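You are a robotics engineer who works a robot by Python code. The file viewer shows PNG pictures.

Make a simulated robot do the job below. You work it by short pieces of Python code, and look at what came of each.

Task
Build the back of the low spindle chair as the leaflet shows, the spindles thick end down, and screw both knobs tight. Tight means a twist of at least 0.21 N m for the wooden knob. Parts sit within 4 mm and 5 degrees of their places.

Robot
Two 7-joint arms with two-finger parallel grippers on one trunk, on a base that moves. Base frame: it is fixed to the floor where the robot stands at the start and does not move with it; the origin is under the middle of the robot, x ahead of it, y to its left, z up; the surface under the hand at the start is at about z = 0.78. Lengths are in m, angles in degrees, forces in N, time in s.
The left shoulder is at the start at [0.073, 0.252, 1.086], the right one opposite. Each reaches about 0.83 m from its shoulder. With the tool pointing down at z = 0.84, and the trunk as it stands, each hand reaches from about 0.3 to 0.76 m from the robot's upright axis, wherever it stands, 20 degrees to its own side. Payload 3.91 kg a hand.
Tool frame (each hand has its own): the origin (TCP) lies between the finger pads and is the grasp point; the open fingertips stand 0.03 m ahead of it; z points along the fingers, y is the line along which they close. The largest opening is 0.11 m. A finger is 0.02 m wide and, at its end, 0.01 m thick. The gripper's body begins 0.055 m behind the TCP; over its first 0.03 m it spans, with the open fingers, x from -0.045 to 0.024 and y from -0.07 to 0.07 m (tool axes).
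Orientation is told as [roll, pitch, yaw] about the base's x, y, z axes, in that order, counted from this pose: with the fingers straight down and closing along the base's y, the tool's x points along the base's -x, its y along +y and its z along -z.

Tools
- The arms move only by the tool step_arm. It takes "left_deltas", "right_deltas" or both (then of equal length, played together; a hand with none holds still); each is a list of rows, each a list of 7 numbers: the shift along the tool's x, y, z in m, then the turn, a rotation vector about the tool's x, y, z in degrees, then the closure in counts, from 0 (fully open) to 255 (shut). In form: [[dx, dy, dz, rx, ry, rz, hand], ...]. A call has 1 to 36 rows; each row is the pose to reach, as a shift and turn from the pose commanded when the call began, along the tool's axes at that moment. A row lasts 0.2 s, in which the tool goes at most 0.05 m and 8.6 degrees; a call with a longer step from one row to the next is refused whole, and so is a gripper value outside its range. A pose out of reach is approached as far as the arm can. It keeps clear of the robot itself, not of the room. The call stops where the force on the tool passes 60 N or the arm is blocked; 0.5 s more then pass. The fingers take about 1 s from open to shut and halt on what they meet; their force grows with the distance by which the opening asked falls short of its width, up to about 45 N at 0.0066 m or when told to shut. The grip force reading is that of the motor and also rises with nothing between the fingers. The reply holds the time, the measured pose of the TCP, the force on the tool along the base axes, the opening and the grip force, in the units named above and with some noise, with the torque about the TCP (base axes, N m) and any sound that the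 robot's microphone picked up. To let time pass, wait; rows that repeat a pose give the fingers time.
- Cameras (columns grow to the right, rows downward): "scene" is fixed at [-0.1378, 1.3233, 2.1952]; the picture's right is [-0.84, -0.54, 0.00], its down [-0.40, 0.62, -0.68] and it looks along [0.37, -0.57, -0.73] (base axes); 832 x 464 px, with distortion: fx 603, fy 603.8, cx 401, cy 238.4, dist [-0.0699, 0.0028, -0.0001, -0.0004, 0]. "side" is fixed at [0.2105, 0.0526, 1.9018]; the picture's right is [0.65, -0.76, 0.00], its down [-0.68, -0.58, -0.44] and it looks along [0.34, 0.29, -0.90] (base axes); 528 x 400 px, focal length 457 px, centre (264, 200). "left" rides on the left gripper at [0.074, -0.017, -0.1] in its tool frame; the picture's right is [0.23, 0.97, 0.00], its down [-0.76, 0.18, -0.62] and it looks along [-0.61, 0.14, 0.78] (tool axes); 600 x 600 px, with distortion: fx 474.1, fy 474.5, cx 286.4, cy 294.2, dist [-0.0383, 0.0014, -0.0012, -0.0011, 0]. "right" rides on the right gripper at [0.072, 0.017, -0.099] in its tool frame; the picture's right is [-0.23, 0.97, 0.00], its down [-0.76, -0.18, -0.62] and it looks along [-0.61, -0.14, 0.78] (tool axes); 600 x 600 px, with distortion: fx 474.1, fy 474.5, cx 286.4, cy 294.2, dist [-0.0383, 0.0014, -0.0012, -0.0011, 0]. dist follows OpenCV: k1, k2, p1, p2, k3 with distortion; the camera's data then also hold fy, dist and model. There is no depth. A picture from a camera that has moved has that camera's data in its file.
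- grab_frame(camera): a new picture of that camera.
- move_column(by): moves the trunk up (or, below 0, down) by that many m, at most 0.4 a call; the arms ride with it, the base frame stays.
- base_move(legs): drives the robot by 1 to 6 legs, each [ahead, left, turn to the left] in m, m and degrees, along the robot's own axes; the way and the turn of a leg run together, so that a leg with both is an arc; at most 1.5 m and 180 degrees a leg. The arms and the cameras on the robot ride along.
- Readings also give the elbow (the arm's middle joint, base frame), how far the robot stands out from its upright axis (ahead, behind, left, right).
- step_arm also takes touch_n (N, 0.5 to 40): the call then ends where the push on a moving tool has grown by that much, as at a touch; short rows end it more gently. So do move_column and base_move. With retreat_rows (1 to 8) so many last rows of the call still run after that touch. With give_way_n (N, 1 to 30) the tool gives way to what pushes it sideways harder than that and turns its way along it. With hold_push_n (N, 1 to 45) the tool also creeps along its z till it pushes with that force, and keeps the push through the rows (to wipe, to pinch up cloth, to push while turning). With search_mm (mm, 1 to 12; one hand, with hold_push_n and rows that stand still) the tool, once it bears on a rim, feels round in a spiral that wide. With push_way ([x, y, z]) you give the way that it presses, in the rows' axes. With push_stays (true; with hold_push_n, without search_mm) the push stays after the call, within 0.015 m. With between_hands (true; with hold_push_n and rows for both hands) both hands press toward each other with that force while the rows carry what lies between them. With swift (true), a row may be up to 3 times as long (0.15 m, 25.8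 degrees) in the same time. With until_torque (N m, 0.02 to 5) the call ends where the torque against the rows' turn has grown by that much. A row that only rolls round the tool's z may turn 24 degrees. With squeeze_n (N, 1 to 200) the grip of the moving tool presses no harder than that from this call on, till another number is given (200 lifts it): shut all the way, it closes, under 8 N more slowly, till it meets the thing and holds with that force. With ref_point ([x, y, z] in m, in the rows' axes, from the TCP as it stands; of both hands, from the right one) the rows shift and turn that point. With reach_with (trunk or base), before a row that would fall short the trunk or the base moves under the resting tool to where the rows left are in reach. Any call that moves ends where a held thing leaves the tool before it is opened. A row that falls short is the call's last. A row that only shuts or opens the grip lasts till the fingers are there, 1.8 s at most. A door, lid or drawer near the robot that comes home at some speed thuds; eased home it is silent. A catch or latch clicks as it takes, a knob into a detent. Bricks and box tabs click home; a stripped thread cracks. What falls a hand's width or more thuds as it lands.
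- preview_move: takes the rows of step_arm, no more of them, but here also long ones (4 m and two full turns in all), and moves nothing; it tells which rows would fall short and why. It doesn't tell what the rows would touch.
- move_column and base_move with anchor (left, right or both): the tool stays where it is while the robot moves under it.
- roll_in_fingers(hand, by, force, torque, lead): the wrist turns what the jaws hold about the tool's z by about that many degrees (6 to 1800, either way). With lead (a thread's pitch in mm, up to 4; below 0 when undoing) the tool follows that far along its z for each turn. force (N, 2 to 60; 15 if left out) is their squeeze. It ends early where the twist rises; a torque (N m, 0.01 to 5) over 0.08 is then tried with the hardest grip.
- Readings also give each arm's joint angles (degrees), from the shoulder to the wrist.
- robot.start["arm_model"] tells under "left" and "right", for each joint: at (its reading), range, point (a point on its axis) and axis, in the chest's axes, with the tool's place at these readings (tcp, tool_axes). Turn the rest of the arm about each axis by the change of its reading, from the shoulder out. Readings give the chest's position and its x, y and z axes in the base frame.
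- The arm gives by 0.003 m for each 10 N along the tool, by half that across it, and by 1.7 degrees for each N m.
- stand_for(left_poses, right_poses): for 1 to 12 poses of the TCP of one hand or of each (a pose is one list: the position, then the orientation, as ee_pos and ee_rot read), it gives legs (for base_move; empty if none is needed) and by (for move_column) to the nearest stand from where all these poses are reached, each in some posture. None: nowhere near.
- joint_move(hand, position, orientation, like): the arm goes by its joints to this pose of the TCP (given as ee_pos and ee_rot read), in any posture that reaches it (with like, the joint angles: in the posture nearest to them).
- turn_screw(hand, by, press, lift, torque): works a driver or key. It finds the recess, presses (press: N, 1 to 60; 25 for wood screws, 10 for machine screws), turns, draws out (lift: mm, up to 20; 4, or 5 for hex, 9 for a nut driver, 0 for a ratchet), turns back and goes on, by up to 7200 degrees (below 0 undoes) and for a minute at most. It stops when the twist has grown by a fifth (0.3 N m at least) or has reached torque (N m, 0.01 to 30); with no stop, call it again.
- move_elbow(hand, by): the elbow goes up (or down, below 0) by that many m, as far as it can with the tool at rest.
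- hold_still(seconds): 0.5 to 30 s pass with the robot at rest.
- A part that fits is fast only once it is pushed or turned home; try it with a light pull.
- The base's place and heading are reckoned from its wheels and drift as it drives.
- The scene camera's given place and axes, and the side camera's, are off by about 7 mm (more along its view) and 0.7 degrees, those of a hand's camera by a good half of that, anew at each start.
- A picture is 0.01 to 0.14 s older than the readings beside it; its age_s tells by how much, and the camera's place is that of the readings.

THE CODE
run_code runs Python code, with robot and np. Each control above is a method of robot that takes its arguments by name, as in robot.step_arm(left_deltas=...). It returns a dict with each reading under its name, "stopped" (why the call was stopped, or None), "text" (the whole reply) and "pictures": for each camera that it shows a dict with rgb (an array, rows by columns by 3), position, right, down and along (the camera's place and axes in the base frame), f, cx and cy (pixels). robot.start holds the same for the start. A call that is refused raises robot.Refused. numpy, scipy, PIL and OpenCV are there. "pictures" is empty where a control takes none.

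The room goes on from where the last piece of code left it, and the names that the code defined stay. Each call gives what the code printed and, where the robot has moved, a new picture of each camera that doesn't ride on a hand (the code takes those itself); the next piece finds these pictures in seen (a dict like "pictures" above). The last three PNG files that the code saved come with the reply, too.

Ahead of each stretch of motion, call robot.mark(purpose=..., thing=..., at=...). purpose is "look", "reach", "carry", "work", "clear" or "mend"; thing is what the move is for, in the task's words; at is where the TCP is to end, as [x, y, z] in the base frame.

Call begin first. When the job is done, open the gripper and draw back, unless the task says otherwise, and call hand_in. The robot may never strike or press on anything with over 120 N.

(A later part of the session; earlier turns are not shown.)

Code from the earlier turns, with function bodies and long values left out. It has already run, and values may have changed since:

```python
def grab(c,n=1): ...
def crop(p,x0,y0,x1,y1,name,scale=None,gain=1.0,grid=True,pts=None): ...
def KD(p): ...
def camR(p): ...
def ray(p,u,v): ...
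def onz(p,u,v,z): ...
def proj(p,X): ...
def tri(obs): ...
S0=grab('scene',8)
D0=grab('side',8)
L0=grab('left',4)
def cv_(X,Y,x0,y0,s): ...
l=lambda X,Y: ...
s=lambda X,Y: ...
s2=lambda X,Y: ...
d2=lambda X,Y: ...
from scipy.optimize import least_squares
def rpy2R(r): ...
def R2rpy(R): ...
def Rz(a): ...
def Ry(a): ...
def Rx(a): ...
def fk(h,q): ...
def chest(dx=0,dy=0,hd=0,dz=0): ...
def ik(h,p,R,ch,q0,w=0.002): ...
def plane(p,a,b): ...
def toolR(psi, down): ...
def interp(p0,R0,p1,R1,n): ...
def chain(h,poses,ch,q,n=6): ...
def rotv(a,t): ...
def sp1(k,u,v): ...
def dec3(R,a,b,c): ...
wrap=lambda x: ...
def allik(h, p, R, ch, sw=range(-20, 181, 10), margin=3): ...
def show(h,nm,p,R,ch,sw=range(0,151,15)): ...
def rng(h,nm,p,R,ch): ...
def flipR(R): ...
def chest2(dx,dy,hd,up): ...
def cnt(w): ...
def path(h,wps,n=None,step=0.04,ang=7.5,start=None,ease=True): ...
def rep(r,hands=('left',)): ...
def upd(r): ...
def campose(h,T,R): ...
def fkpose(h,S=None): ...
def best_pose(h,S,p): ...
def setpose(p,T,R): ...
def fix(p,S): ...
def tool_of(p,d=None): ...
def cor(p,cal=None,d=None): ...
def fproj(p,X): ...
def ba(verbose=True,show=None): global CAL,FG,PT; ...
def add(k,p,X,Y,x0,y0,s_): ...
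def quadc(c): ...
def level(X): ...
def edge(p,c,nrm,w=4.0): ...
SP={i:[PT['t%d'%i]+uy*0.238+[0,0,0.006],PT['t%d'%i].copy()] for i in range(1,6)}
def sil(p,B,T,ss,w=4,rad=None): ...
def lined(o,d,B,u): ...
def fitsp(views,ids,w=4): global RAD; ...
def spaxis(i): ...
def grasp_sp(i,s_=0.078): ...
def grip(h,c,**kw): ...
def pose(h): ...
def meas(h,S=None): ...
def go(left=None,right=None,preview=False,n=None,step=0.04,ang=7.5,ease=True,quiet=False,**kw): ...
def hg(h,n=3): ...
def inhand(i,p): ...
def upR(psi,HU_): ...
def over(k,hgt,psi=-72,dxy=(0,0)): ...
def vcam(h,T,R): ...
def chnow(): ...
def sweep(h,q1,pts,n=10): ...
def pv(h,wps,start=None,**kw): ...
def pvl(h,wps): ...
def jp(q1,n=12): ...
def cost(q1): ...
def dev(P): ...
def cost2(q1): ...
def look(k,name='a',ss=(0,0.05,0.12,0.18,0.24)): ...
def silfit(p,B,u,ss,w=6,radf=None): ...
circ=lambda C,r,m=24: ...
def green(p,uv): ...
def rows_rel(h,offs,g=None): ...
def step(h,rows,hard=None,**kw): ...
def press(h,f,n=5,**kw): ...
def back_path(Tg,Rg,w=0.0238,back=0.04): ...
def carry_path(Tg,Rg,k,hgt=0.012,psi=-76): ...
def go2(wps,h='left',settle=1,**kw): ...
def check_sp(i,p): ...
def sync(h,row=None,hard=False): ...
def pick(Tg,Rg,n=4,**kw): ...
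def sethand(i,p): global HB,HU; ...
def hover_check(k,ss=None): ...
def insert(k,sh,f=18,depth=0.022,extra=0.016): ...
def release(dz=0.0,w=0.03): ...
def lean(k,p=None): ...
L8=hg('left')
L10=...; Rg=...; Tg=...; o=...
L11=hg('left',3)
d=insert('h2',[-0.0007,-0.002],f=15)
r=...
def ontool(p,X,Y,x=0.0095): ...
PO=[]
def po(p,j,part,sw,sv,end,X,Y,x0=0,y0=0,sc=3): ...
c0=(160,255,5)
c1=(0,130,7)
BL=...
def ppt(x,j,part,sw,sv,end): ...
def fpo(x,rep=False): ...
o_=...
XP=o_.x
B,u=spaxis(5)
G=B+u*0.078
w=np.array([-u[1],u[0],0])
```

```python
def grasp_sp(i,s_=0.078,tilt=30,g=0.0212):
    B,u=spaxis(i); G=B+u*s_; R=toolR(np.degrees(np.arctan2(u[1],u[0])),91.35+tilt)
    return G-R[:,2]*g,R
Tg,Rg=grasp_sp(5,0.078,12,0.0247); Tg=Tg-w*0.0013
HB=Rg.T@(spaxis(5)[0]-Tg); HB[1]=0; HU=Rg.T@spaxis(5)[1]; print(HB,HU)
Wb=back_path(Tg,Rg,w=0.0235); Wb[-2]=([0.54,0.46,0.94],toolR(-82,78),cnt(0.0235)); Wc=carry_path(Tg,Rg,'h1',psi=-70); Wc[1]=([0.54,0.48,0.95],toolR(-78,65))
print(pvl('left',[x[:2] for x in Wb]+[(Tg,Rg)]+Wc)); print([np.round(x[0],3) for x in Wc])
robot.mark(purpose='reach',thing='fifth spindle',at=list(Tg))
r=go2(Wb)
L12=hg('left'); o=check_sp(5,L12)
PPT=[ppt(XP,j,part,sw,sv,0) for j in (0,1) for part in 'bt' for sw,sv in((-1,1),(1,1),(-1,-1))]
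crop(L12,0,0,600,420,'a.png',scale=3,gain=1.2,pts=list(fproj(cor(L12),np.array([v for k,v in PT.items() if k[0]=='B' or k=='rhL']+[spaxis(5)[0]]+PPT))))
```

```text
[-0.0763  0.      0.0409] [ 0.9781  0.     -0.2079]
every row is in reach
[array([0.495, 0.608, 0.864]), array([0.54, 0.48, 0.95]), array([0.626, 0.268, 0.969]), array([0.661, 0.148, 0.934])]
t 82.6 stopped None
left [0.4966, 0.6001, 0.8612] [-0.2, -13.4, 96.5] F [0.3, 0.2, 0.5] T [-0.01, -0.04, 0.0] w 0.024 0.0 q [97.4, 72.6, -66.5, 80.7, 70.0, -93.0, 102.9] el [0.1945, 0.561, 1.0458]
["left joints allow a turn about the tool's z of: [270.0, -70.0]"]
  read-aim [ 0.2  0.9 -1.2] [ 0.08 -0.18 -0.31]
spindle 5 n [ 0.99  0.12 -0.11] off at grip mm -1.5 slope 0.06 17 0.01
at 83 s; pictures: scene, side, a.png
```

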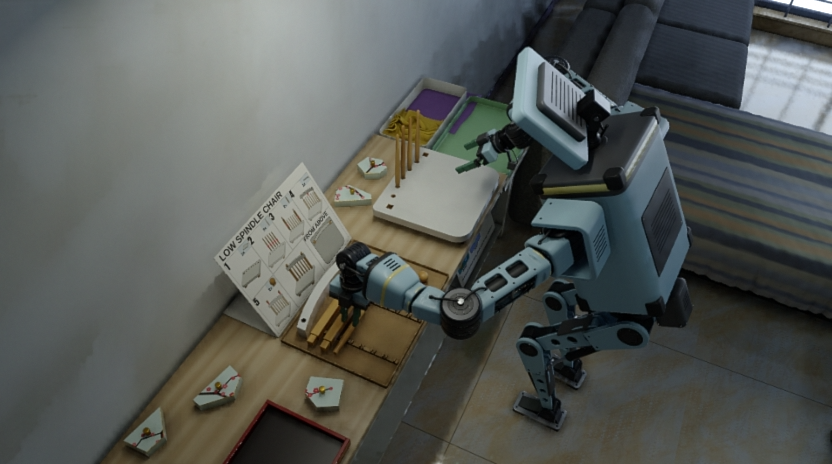

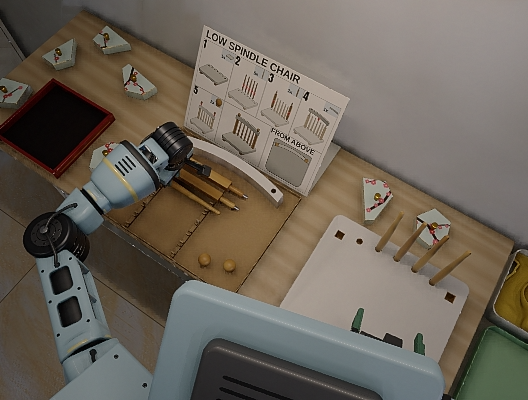

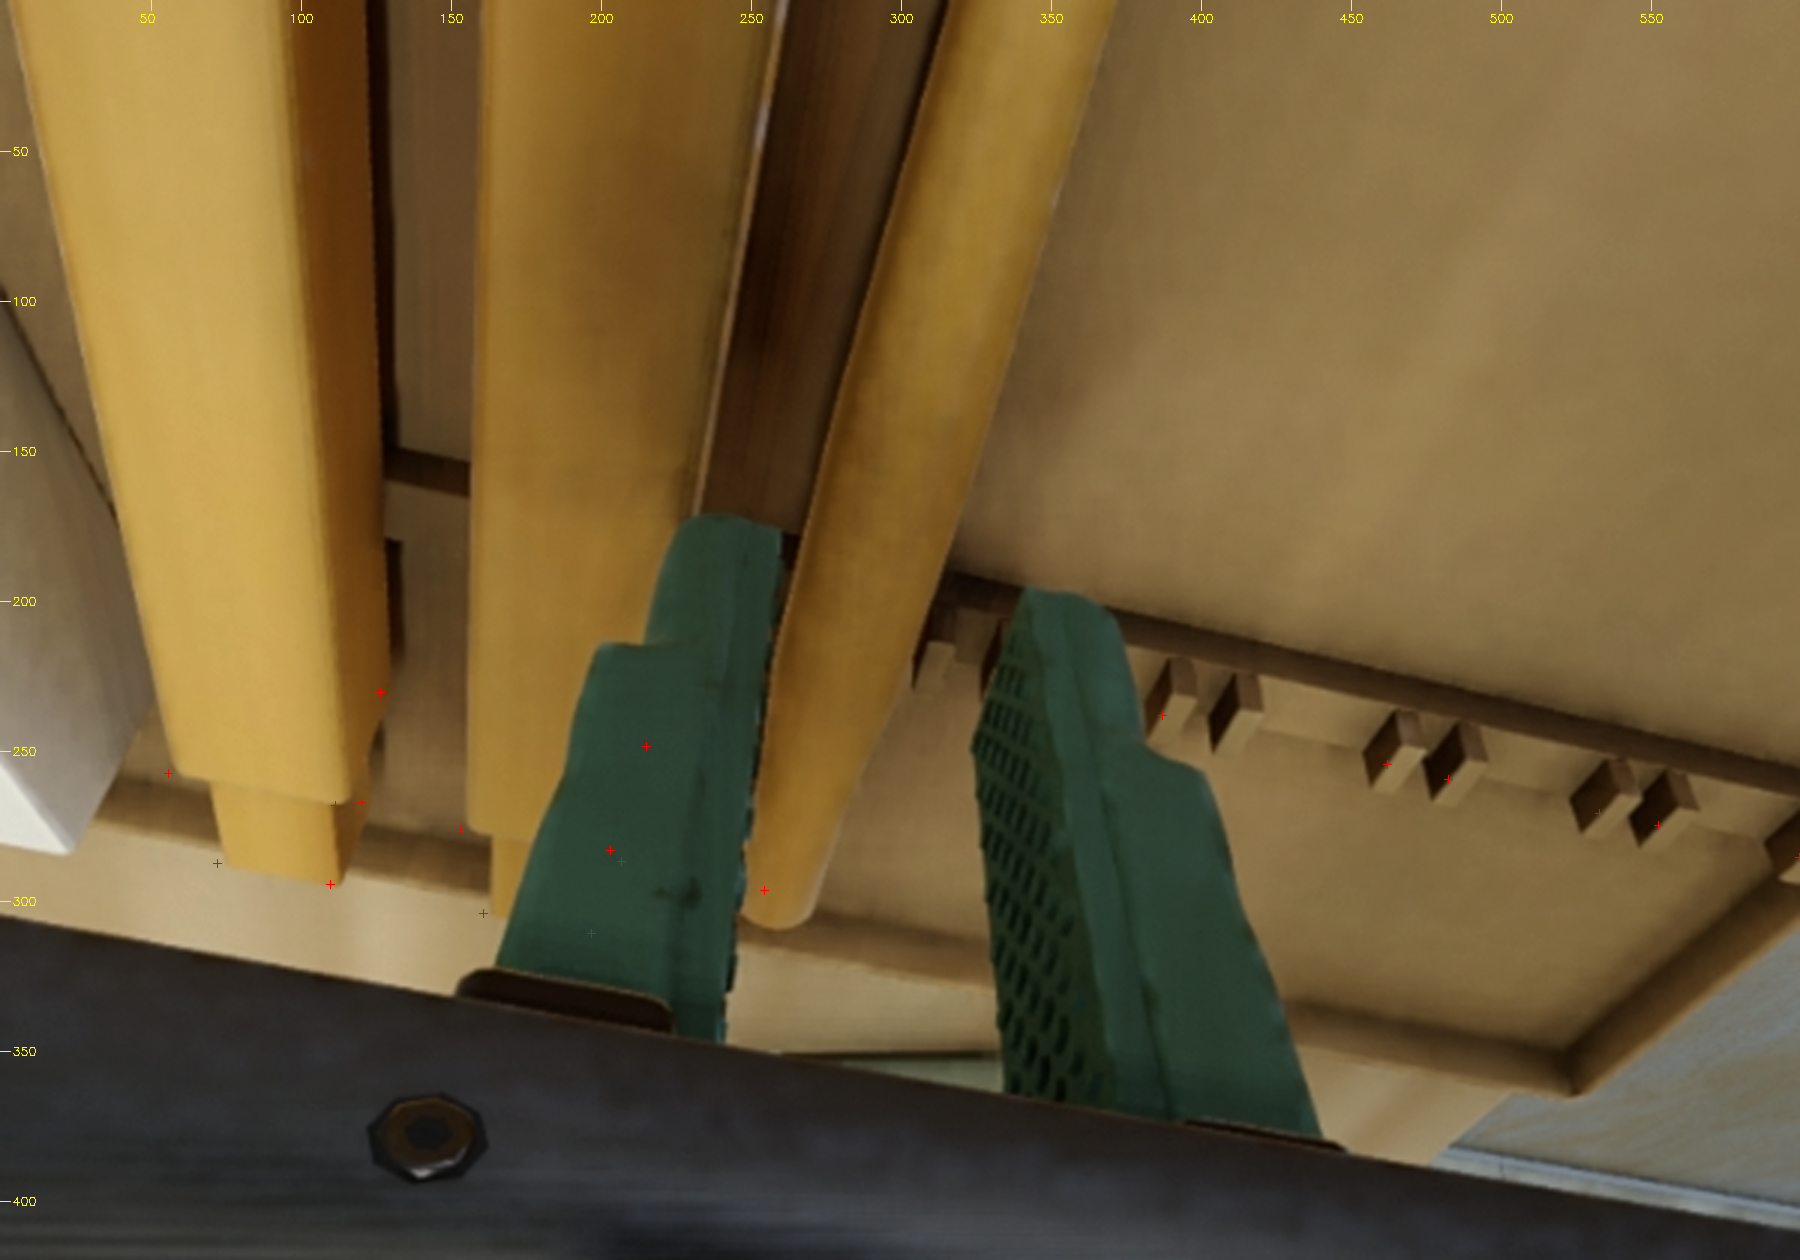

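```python
r=step('left',path('left',[(Tg+o,Rg)],n=5),touch_n=5)
L13=hg('left',2); check_sp(5,L13)
if r['stopped'] is None:
    grip('left',255); L14=hg('left',2); sethand(5,L14)
    crop(L14,0,0,600,420,'a.png',scale=3,gain=1.2,pts=list(fproj(cor(L14),np.array([v for k,v in PT.items() if k[0]=='B' or k=='rhL']+[spaxis(5)[0]]+PPT))))
else: crop(L13,0,0,600,420,'a.png',scale=3,gain=1.2)
```

```text
t 84.5 stopped None
left [0.4937, 0.6083, 0.8235] [-0.1, -13.4, 96.5] F [-0.3, -1.0, 0.8] T [0.0, -0.02, 0.01] w 0.024 0.0 q [93.1, 72.2, -67.3, 78.3, 69.6, -87.4, 102.3] el [0.1917, 0.56, 1.0399]
["left joints allow a turn about the tool's z of: [270.0, -70.0]"]
  read-aim [-0.1  0.5 -0.6] [ 0.06 -0.11 -0.28]
spindle 5 n [ 0.98  0.12 -0.14] off at grip mm -1.2 slope -0.44 2 0.0
t 85.1 stopped None
left [0.4949, 0.6082, 0.8234] [-0.2, -13.4, 96.5] F [-0.1, 1.2, 0.2] T [0.0, -0.03, 0.02] w 0.0168 45.2 q [93.1, 72.2, -67.2, 78.3, 69.6, -87.5, 102.3] el [0.1917, 0.56, 1.0399]
["left joints allow a turn about the tool's z of: [270.0, -70.0]"]
in hand [-0.0761 -0.0025  0.0409] [ 0.9781 -0.0016 -0.2081]
outline off at 0.1,0.15 0.04901751468192208 0.26651669549184615 6
at 85 s; pictures: scene, side, a.png
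```

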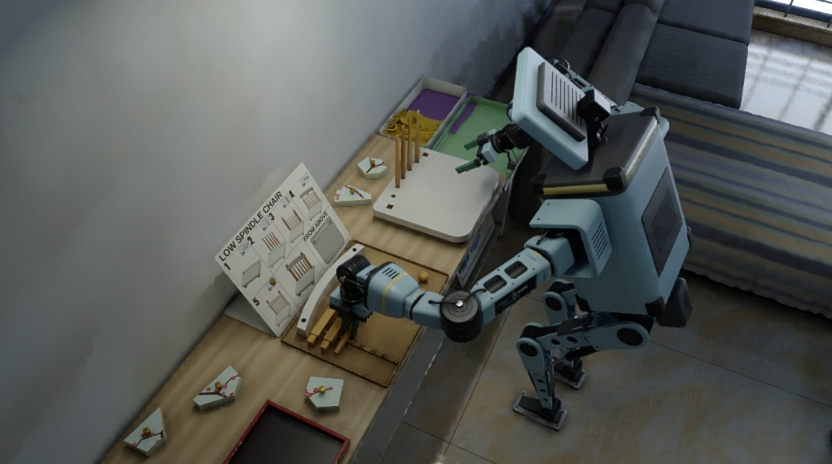

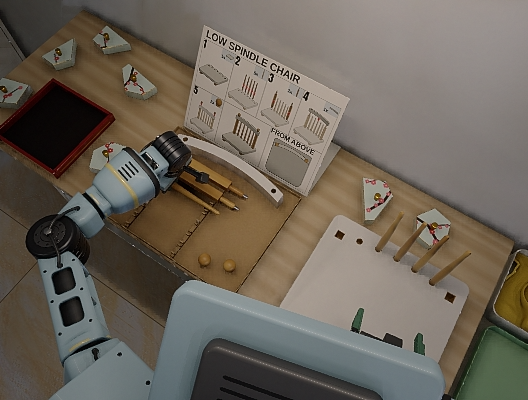

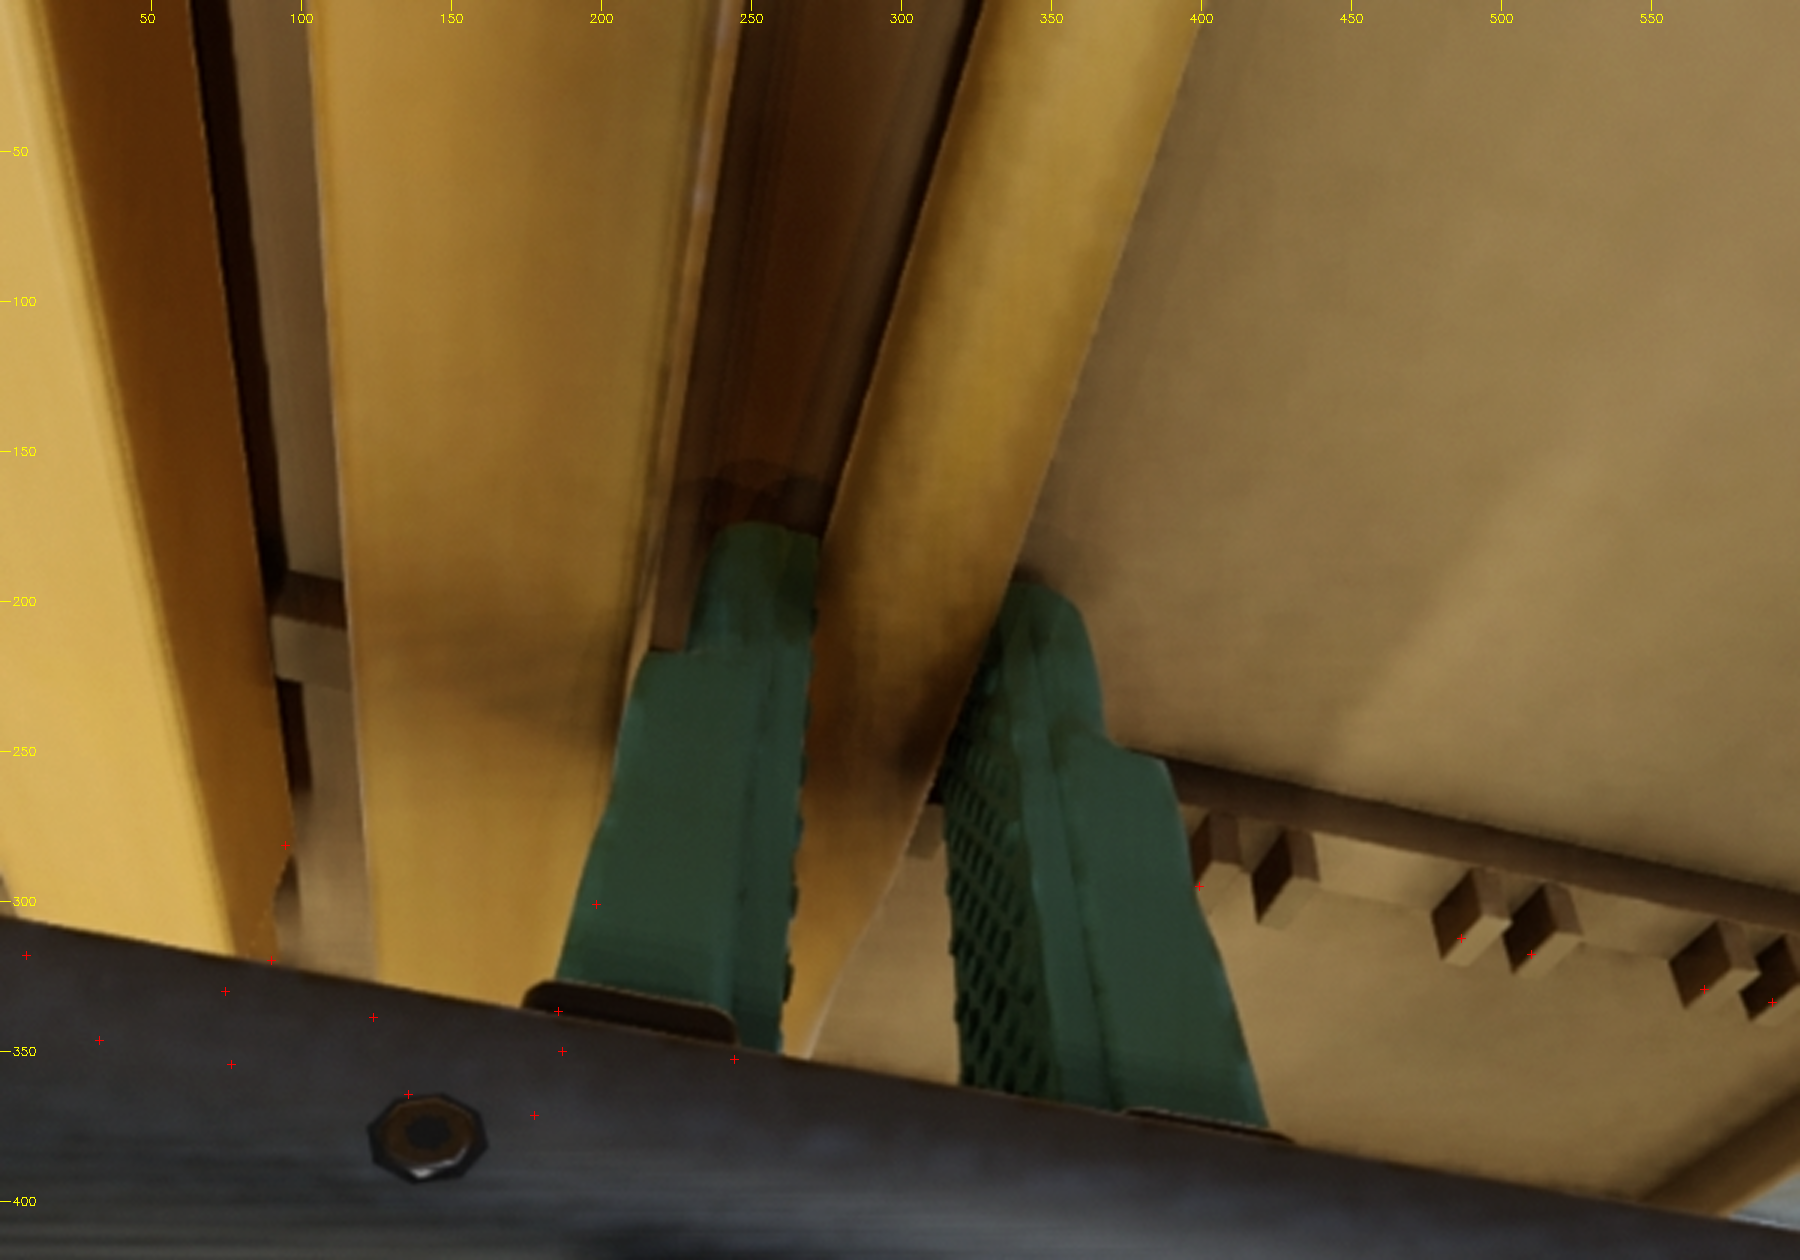

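```python
Wc=carry_path(*pose('left'),'h1',psi=-70); Wc[1]=([0.54,0.48,0.95],toolR(-78,65))
robot.mark(purpose='carry',thing='fifth spindle to its hole',at=list(over('h1',-0.022,-70)[0]))
r=go2(Wc)
if r:
    sh,a,b=hover_check('h1',np.r_[np.arange(0.004,0.058,0.002)])
    crop(a,100,100,450,400,'b.png',scale=3,pts=fproj(cor(a),np.array([PT[k]+[0,0,z] for k in ('h2','h3','h4','h5') for z in (0,0.03,0.06)])))
```

```text
t 89.8 stopped None
left [0.6642, 0.1498, 0.9355] [-0.3, 78.0, 109.6] F [0.2, -0.2, -0.7] T [-0.01, -0.01, 0.0] w 0.0168 45.1 q [87.4, 37.9, -52.0, 75.1, 126.9, -47.4, 112.0] el [0.3174, 0.4384, 0.95]
["left joints allow a turn about the tool's z of: [290.0, -80.0]"]
  read-aim [2.9 1.8 1.6] [ 0.04 -0.05 -0.07]
end est [0.6721 0.1269 0.8519] read [0.6727 0.1273 0.8523] hole [0.6697 0.1254 0.8387] 
 n [-0.49  0.87 -0.  ] seen off 0.13 lean 0.18 24 shift along n 0.06 axis [-0.0005 -0.0002  1.    ]
shift [-2.4281 -1.3128  0.    ]
at 90 s; pictures: scene, side, a.png, b.png
```

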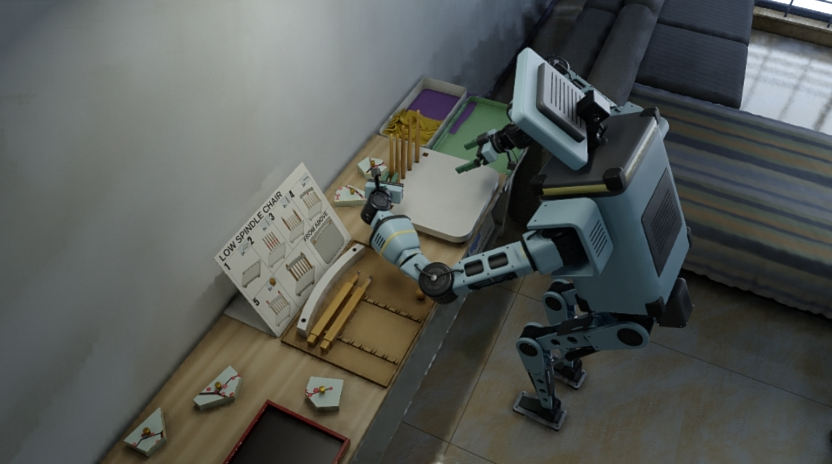

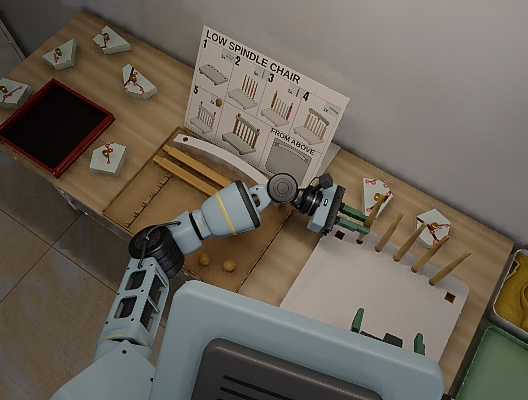

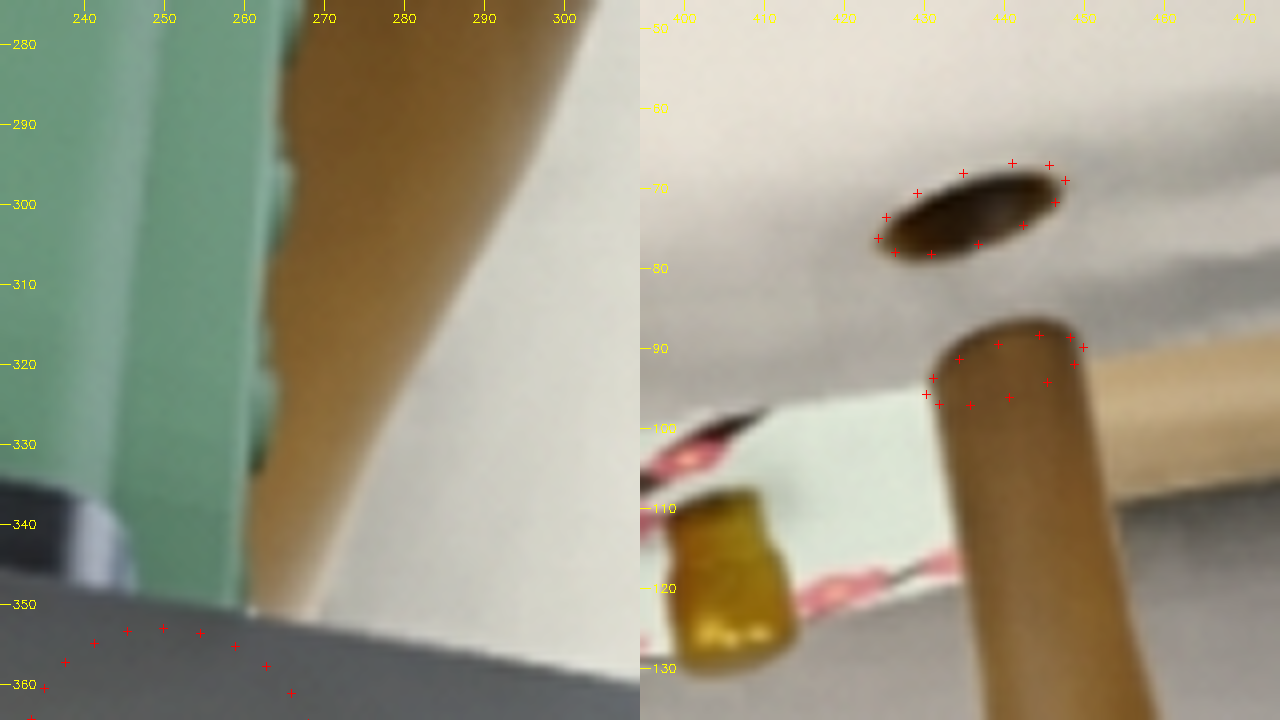

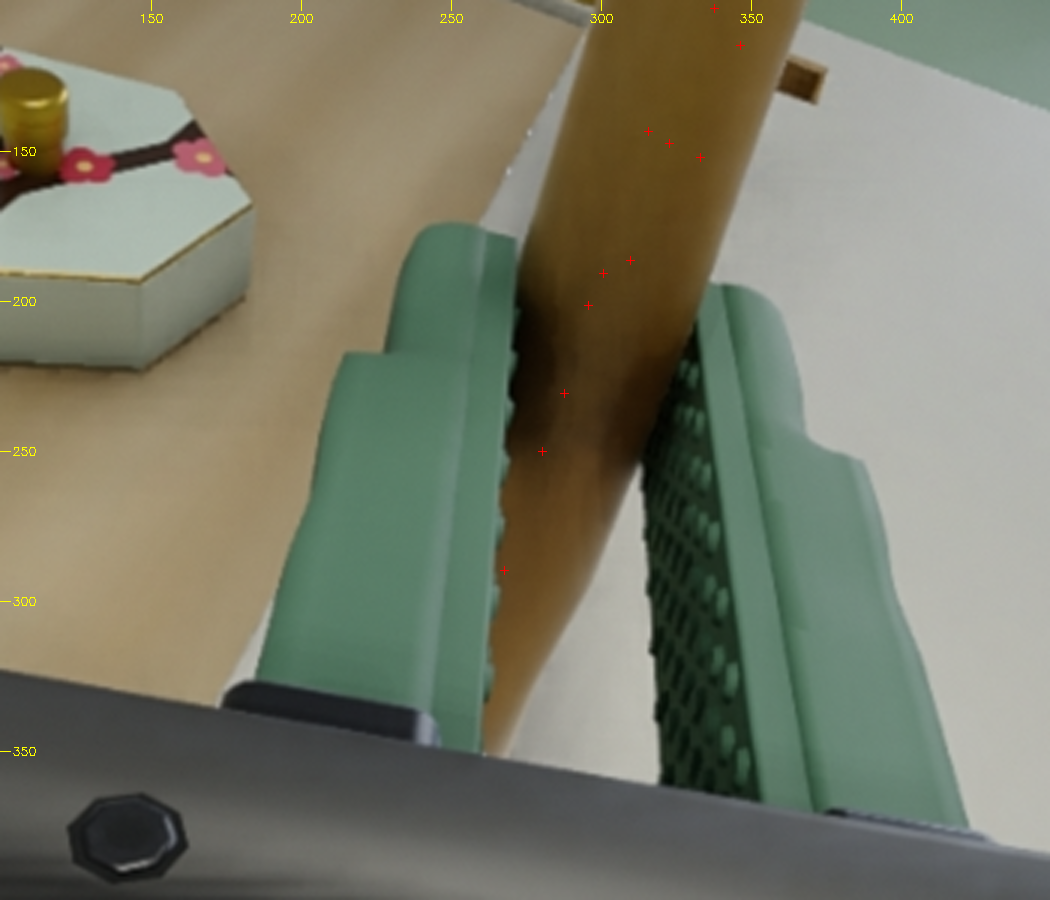

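```python
sa=np.radians(7.9); ex=np.array([np.cos(sa),np.sin(sa),0]); ey=np.array([-ex[1],ex[0],0])
cs=np.array([PT['HR']-ex*0.0102+ey*s_*0.0102 for s_ in (-1,1)]); pr=fproj(cor(a),cs); ob=np.array([cv_(828,66,100,100,3),cv_(817,104,100,100,3)]); print(pr,ob)
T,R=tool_of(a); du=(fproj(cor(a),cs+R[:,1]*0.001)-pr).mean(0); dv=(fproj(cor(a),cs+np.cross([0,0,1],R[:,1])*0.001)-pr).mean(0)
k_=np.linalg.solve(np.c_[du,dv],(ob-pr).mean(0)); print('holes lie further along tool y by mm',k_, R[:,1])
```

```text
[[372.2681 123.6505]
 [368.6803 135.9446]] [[375.5    121.5   ]
 [371.8333 134.1667]]
holes lie further along tool y by mm [2.9382 4.2025] [-0.9399 -0.3414 -0.0006]
at 90 s; pictures: none, as the robot has not moved
```

```python
d=insert('h1',[-0.0033,-0.0021],f=15)
if d>0.0185:
    robot.mark(purpose='clear',thing='fifth spindle',at=list(pose('left')[0]-pose('left')[1][:,2]*0.05))
    r=release()
b=hg('right'); crop(b,50,20,600,400,'b.png',scale=2)
```

```text
t 92.5 stopped stopped in row 11 (left hand): the force on the tool changed by as much as was asked; the commanded pose now lies on the row's line, as far along as the tool got
left [0.661, 0.148, 0.9008] [-1.7, 78.4, 108.5] F [-0.1, 1.0, 2.6] T [0.06, -0.05, 0.03] w 0.0168 45.0 q [83.0, 36.4, -50.2, 73.7, 126.9, -47.0, 107.3] el [0.3086, 0.4323, 0.9295]
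["left joints allow a turn about the tool's z of: [280.0, -80.0]", "stopped in row 11 (left hand): the force on the tool changed by as much as was asked; the commanded pose now lies on the row's line, as far along as the tool got"]
  resync; turn off by [-0.28 -0.44  0.2 ]
depth 0.0211 end-hole [ 0.2 -0.5]
t 93.1 stopped None
left [0.6594, 0.1461, 0.8986] [1.7, 78.1, 111.8] F [-0.1, -0.7, -0.5] T [0.01, 0.0, 0.0] w 0.0303 0.0 q [83.1, 36.5, -50.6, 74.0, 126.7, -46.9, 108.3] el [0.3086, 0.4323, 0.9295]
["left joints allow a turn about the tool's z of: [280.0, -80.0]"]
  read-aim [-1.5 -1.8 -1.9] [-0.22  0.32  0.17]
at 94 s; pictures: scene, side, b.png
```

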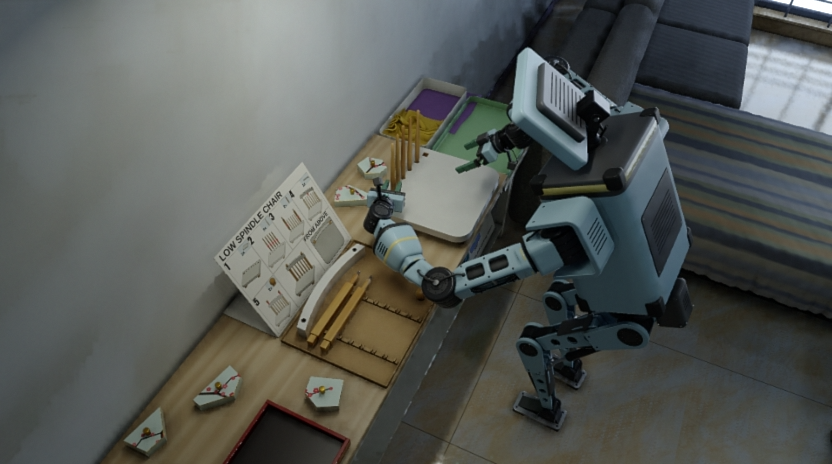

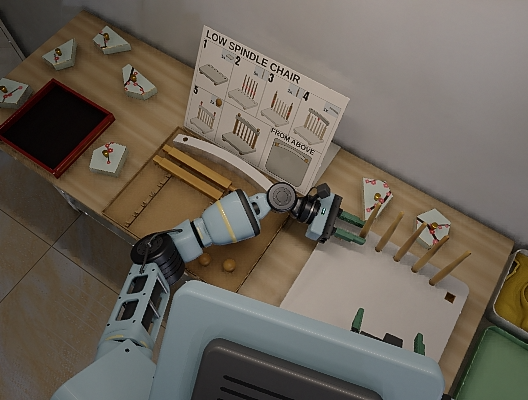

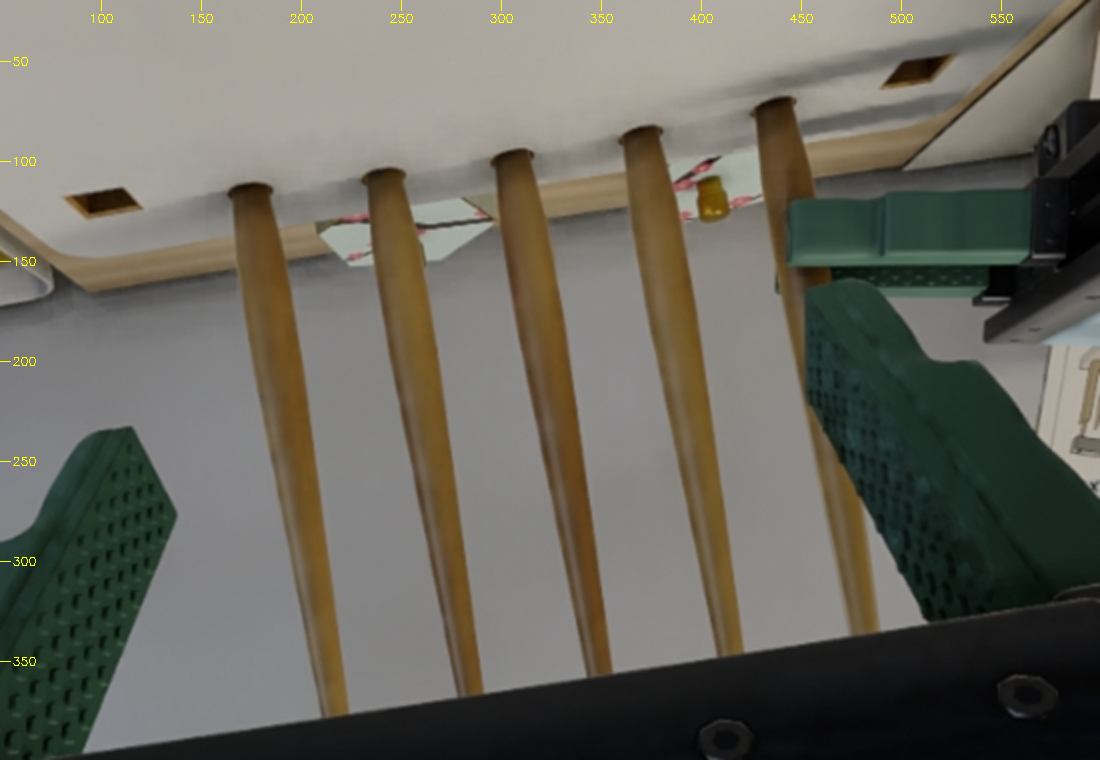

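```python
def postaxis(j):
    X0,Y0,yaw=XP[7+3*j:10+3*j]; return np.array([X0,Y0,XP[0]]),np.array([np.cos(yaw),np.sin(yaw),0])
def grasp_post(j,s_=0.085,tilt=30,g=0.0235,flip=False):
    B,u=postaxis(j); R=toolR(np.degrees(np.arctan2(u[1],u[0])),90+tilt)
    if flip: R=flipR(R)
    return B+u*s_-R[:,2]*g,R
Tg,Rg=grasp_post(0); B,u=postaxis(0); HB=Rg.T@(B-Tg); HU=Rg.T@u; print(Tg,HB,HU)
T,R=pose('left')
Wb=[(T-R[:,2]*0.045+[0,0,0.01],R),([0.585,0.33,0.95],toolR(-76,45)),([0.56,0.47,0.94],toolR(-82,90),cnt(0.03)),(Tg-Rg[:,2]*0.045,Rg,cnt(0.03))]
def carry_post(T,R):
    Th,Rh=over('HL',0.012,-82.1)
    return [(T+[0,0,0.045],R),([0.565,0.50,0.955],toolR(-82,80)),(Th+[-0.025,0.10,0.03],Rh),(Th,Rh)]
print(pvl('left',[x[:2] for x in Wb]+[(Tg,Rg)]+carry_post(Tg,Rg)))
robot.mark(purpose='reach',thing='first post',at=list(Tg))
r=go2(Wb)
L15=hg('left')
crop(L15,0,0,600,420,'a.png',scale=3,gain=1.2,pts=list(fproj(cor(L15),np.array([v for k,v in PT.items() if k[0]=='B' or k=='rhL']+PPT))))
b=hg('right'); [lean(k,b) for k in ('h5','h4','h3','h2','h1')]
```

```text
[0.5321 0.6029 0.8252] [-0.0736 -0.      0.066 ] [ 0.866  0.    -0.5  ]
every row is in reach
t 98.1 stopped None
left [0.5332, 0.5791, 0.8624] [0.1, -30.1, 96.6] F [-0.9, -0.3, -0.2] T [-0.03, -0.03, 0.0] w 0.0303 0.1 q [107.9, 64.1, -81.5, 80.0, 57.2, -97.5, 111.4] el [0.2433, 0.5389, 1.0532]
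["left joints allow a turn about the tool's z of: [290.0, -60.0]"]
  read-aim [-1.3 -1.4 -1.4] [ 0.08  0.1  -0.09]
h5 foot 0.24 lean 0.08 32
h4 foot 0.38 lean 0.04 33
h3 foot -0.04 lean 0.1 33
h2 foot -0.03 lean 0.05 33
h1 foot 0.02 lean 0.1 17
at 98 s; pictures: scene, side, a.png
```

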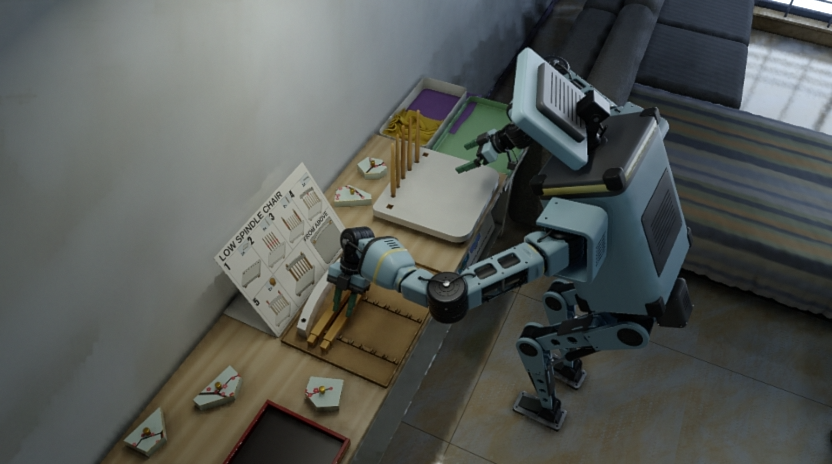

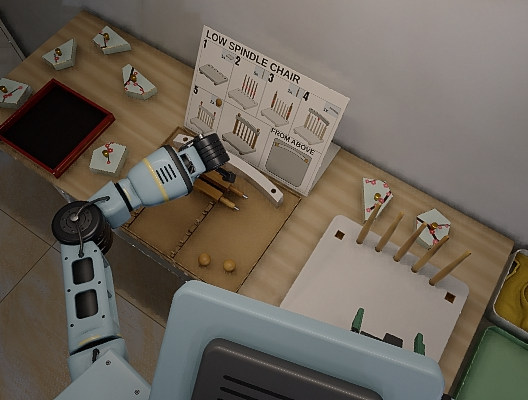

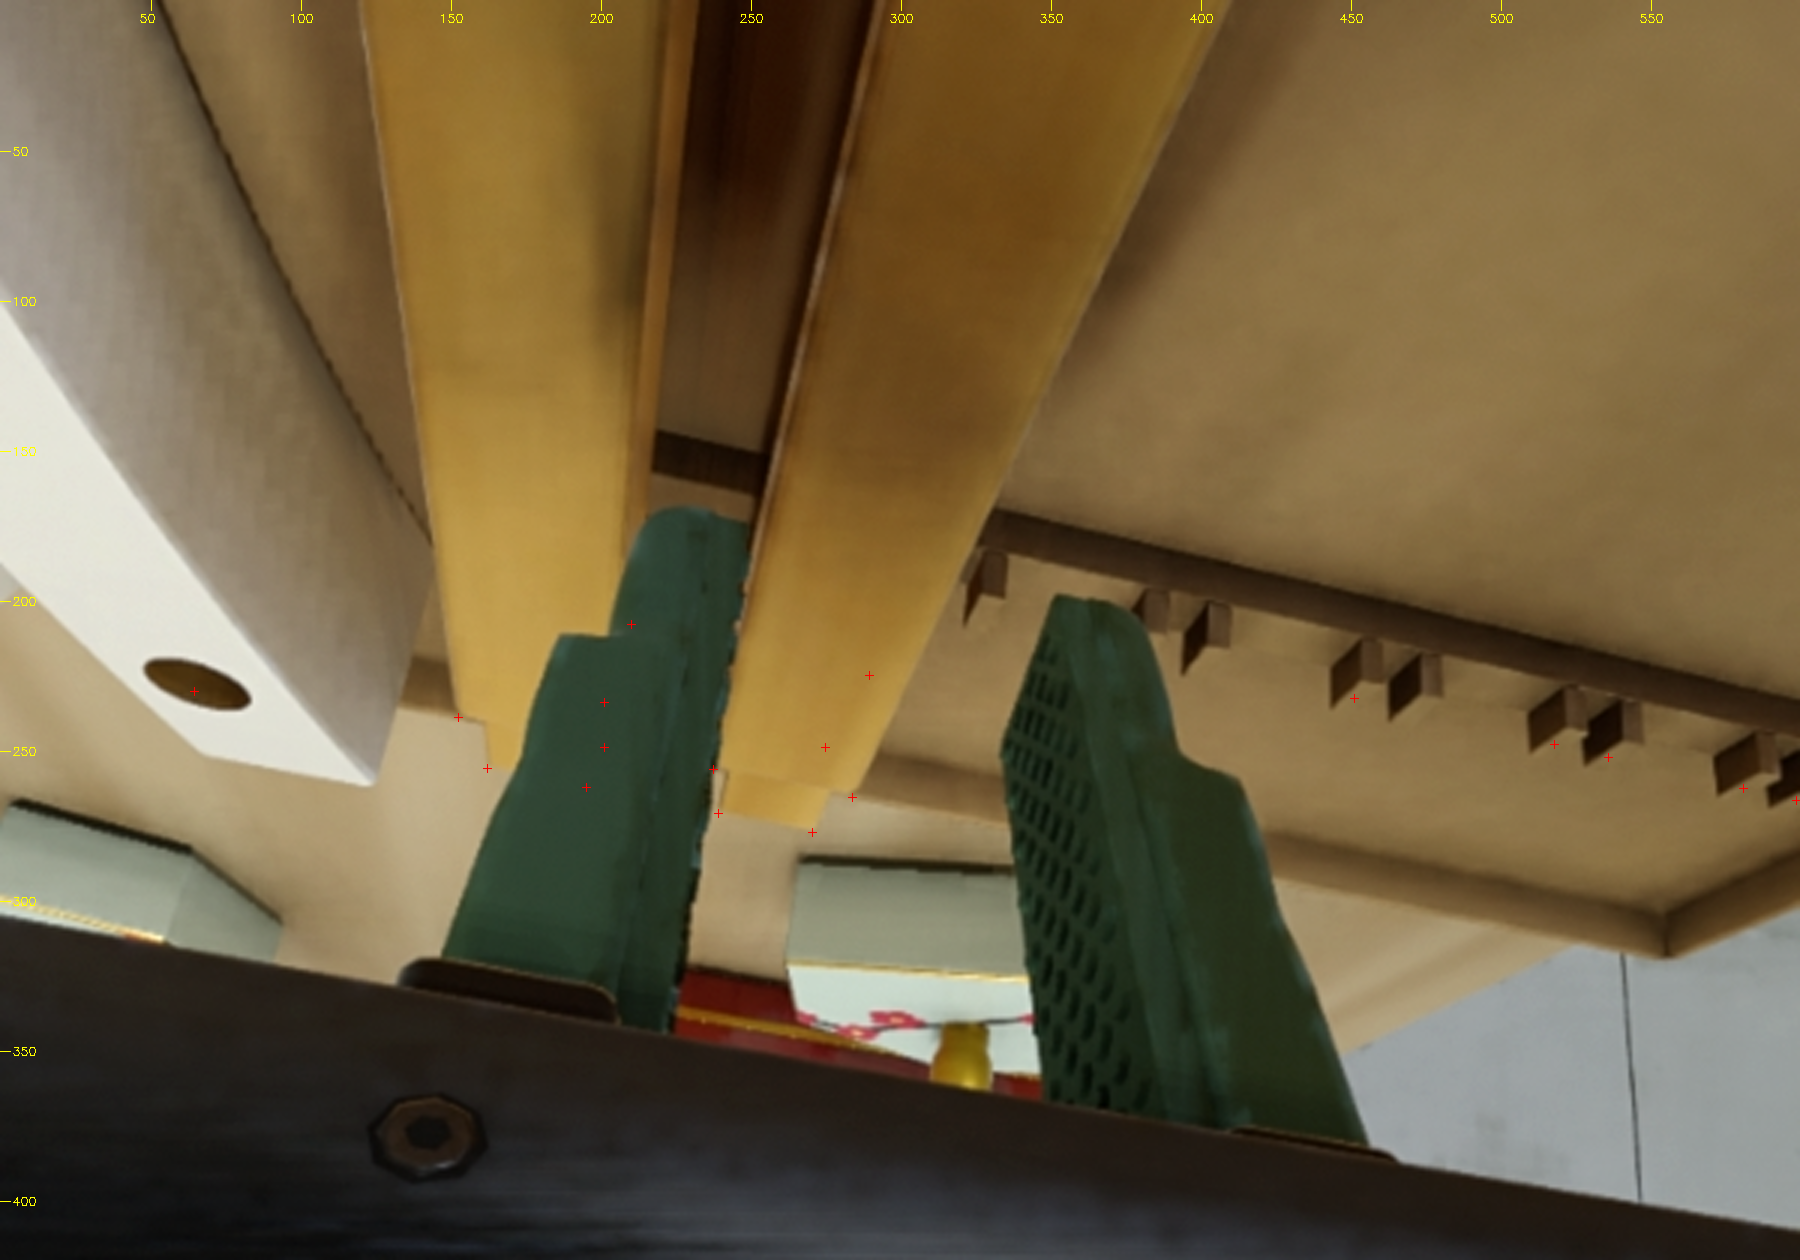

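```python
r=pick(Tg+[-0.0006,0,-0.0004],Rg)
L16=hg('left',3)
def sethandp(j,p,corr=np.zeros(3)):
    global HB,HU
    B,u=postaxis(j); T,R=tool_of(p); HB=R.T@(B-T-corr); HU=R.T@u; print('in hand',HB,HU); HB[1]=0; HU[1]=0; HU/=np.linalg.norm(HU)
sethandp(0,L16,np.array([0.0006,0,0.0004]))
crop(L16,0,0,600,420,'b.png',scale=3,gain=1.2,pts=list(fproj(cor(L16),np.array([v for k,v in PT.items() if k[0]=='B' or k=='rhL']+PPT))))
def sq(C,h,R=None): return np.array([C+ex*a_*h+ey*b_*h for a_,b_ in((1,1),(1,-1),(-1,-1),(-1,1))])
def hover_post(k,lb=(200,250,340,370)):
    a=hg('left',3); b=hg('right',3); T,R=tool_of(a); B=T+R@HB; u=R@HU
    print('end est',B,'hole',PT[k],'axis',u,'yaw',np.degrees(np.arctan2(R[1,1],R[0,1])))
    crop(a,*lb,'a.png',scale=8,gain=1.2,pts=list(fproj(cor(a),np.r_[sq(PT[k],0.0102),sq(B,0.0087),sq(B+u*XP[3],0.0118)])))
    uu,vv=fproj(cor(b),PT[k])[0].astype(int); x0=min(max(uu-55,0),490); y0=max(0,vv-25)
    crop(b,x0,y0,x0+110,y0+110,'c.png',scale=10,gain=1.2,pts=list(fproj(cor(b),np.r_[sq(PT[k],0.0102),sq(B,0.0087),sq(B+u*XP[3],0.0118)])))
    return a,b
if 0.02<r['left_gripper_width']<0.025:
    robot.mark(purpose='carry',thing='first post to the left square hole',at=list(over('HL',-0.0237,-82.1)[0]))
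    r=go2(carry_post(*pose('left')))
    if r: a,b=hover_post('HL')
```

```text
t 99.7 stopped None
left [0.5326, 0.6044, 0.8248] [0.1, -30.1, 96.6] F [-1.2, 0.1, -0.5] T [0.01, -0.01, -0.03] w 0.0243 45.3 q [103.7, 63.8, -81.8, 74.9, 56.2, -91.2, 109.6] el [0.2398, 0.5345, 1.0393]
["left joints allow a turn about the tool's z of: [280.0, -60.0]"]
  read-aim [0.9 1.3 0. ] [ 0.07  0.13 -0.06]
in hand [-0.0731  0.0004  0.0659] [ 0.8658 -0.0002 -0.5004]
t 104.2 stopped None
left [0.649, 0.1932, 0.9495] [0.0, 59.8, 98.0] F [0.2, 0.0, -1.4] T [0.02, 0.01, 0.01] w 0.0242 44.7 q [98.4, 38.7, -55.8, 68.0, 118.7, -70.9, 115.6] el [0.3334, 0.4411, 0.9913]
["left joints allow a turn about the tool's z of: [290.0, -60.0]"]
  read-aim [ 0.3 -0.2  2. ] [0.18 0.01 0.12]
end est [0.6521 0.1724 0.8523] hole [0.6519 0.1725 0.8388] axis [ 0.0002 -0.0014  1.    ] yaw -172.03049395434522
at 104 s; pictures: scene, side, b.png, a.png, c.png
```

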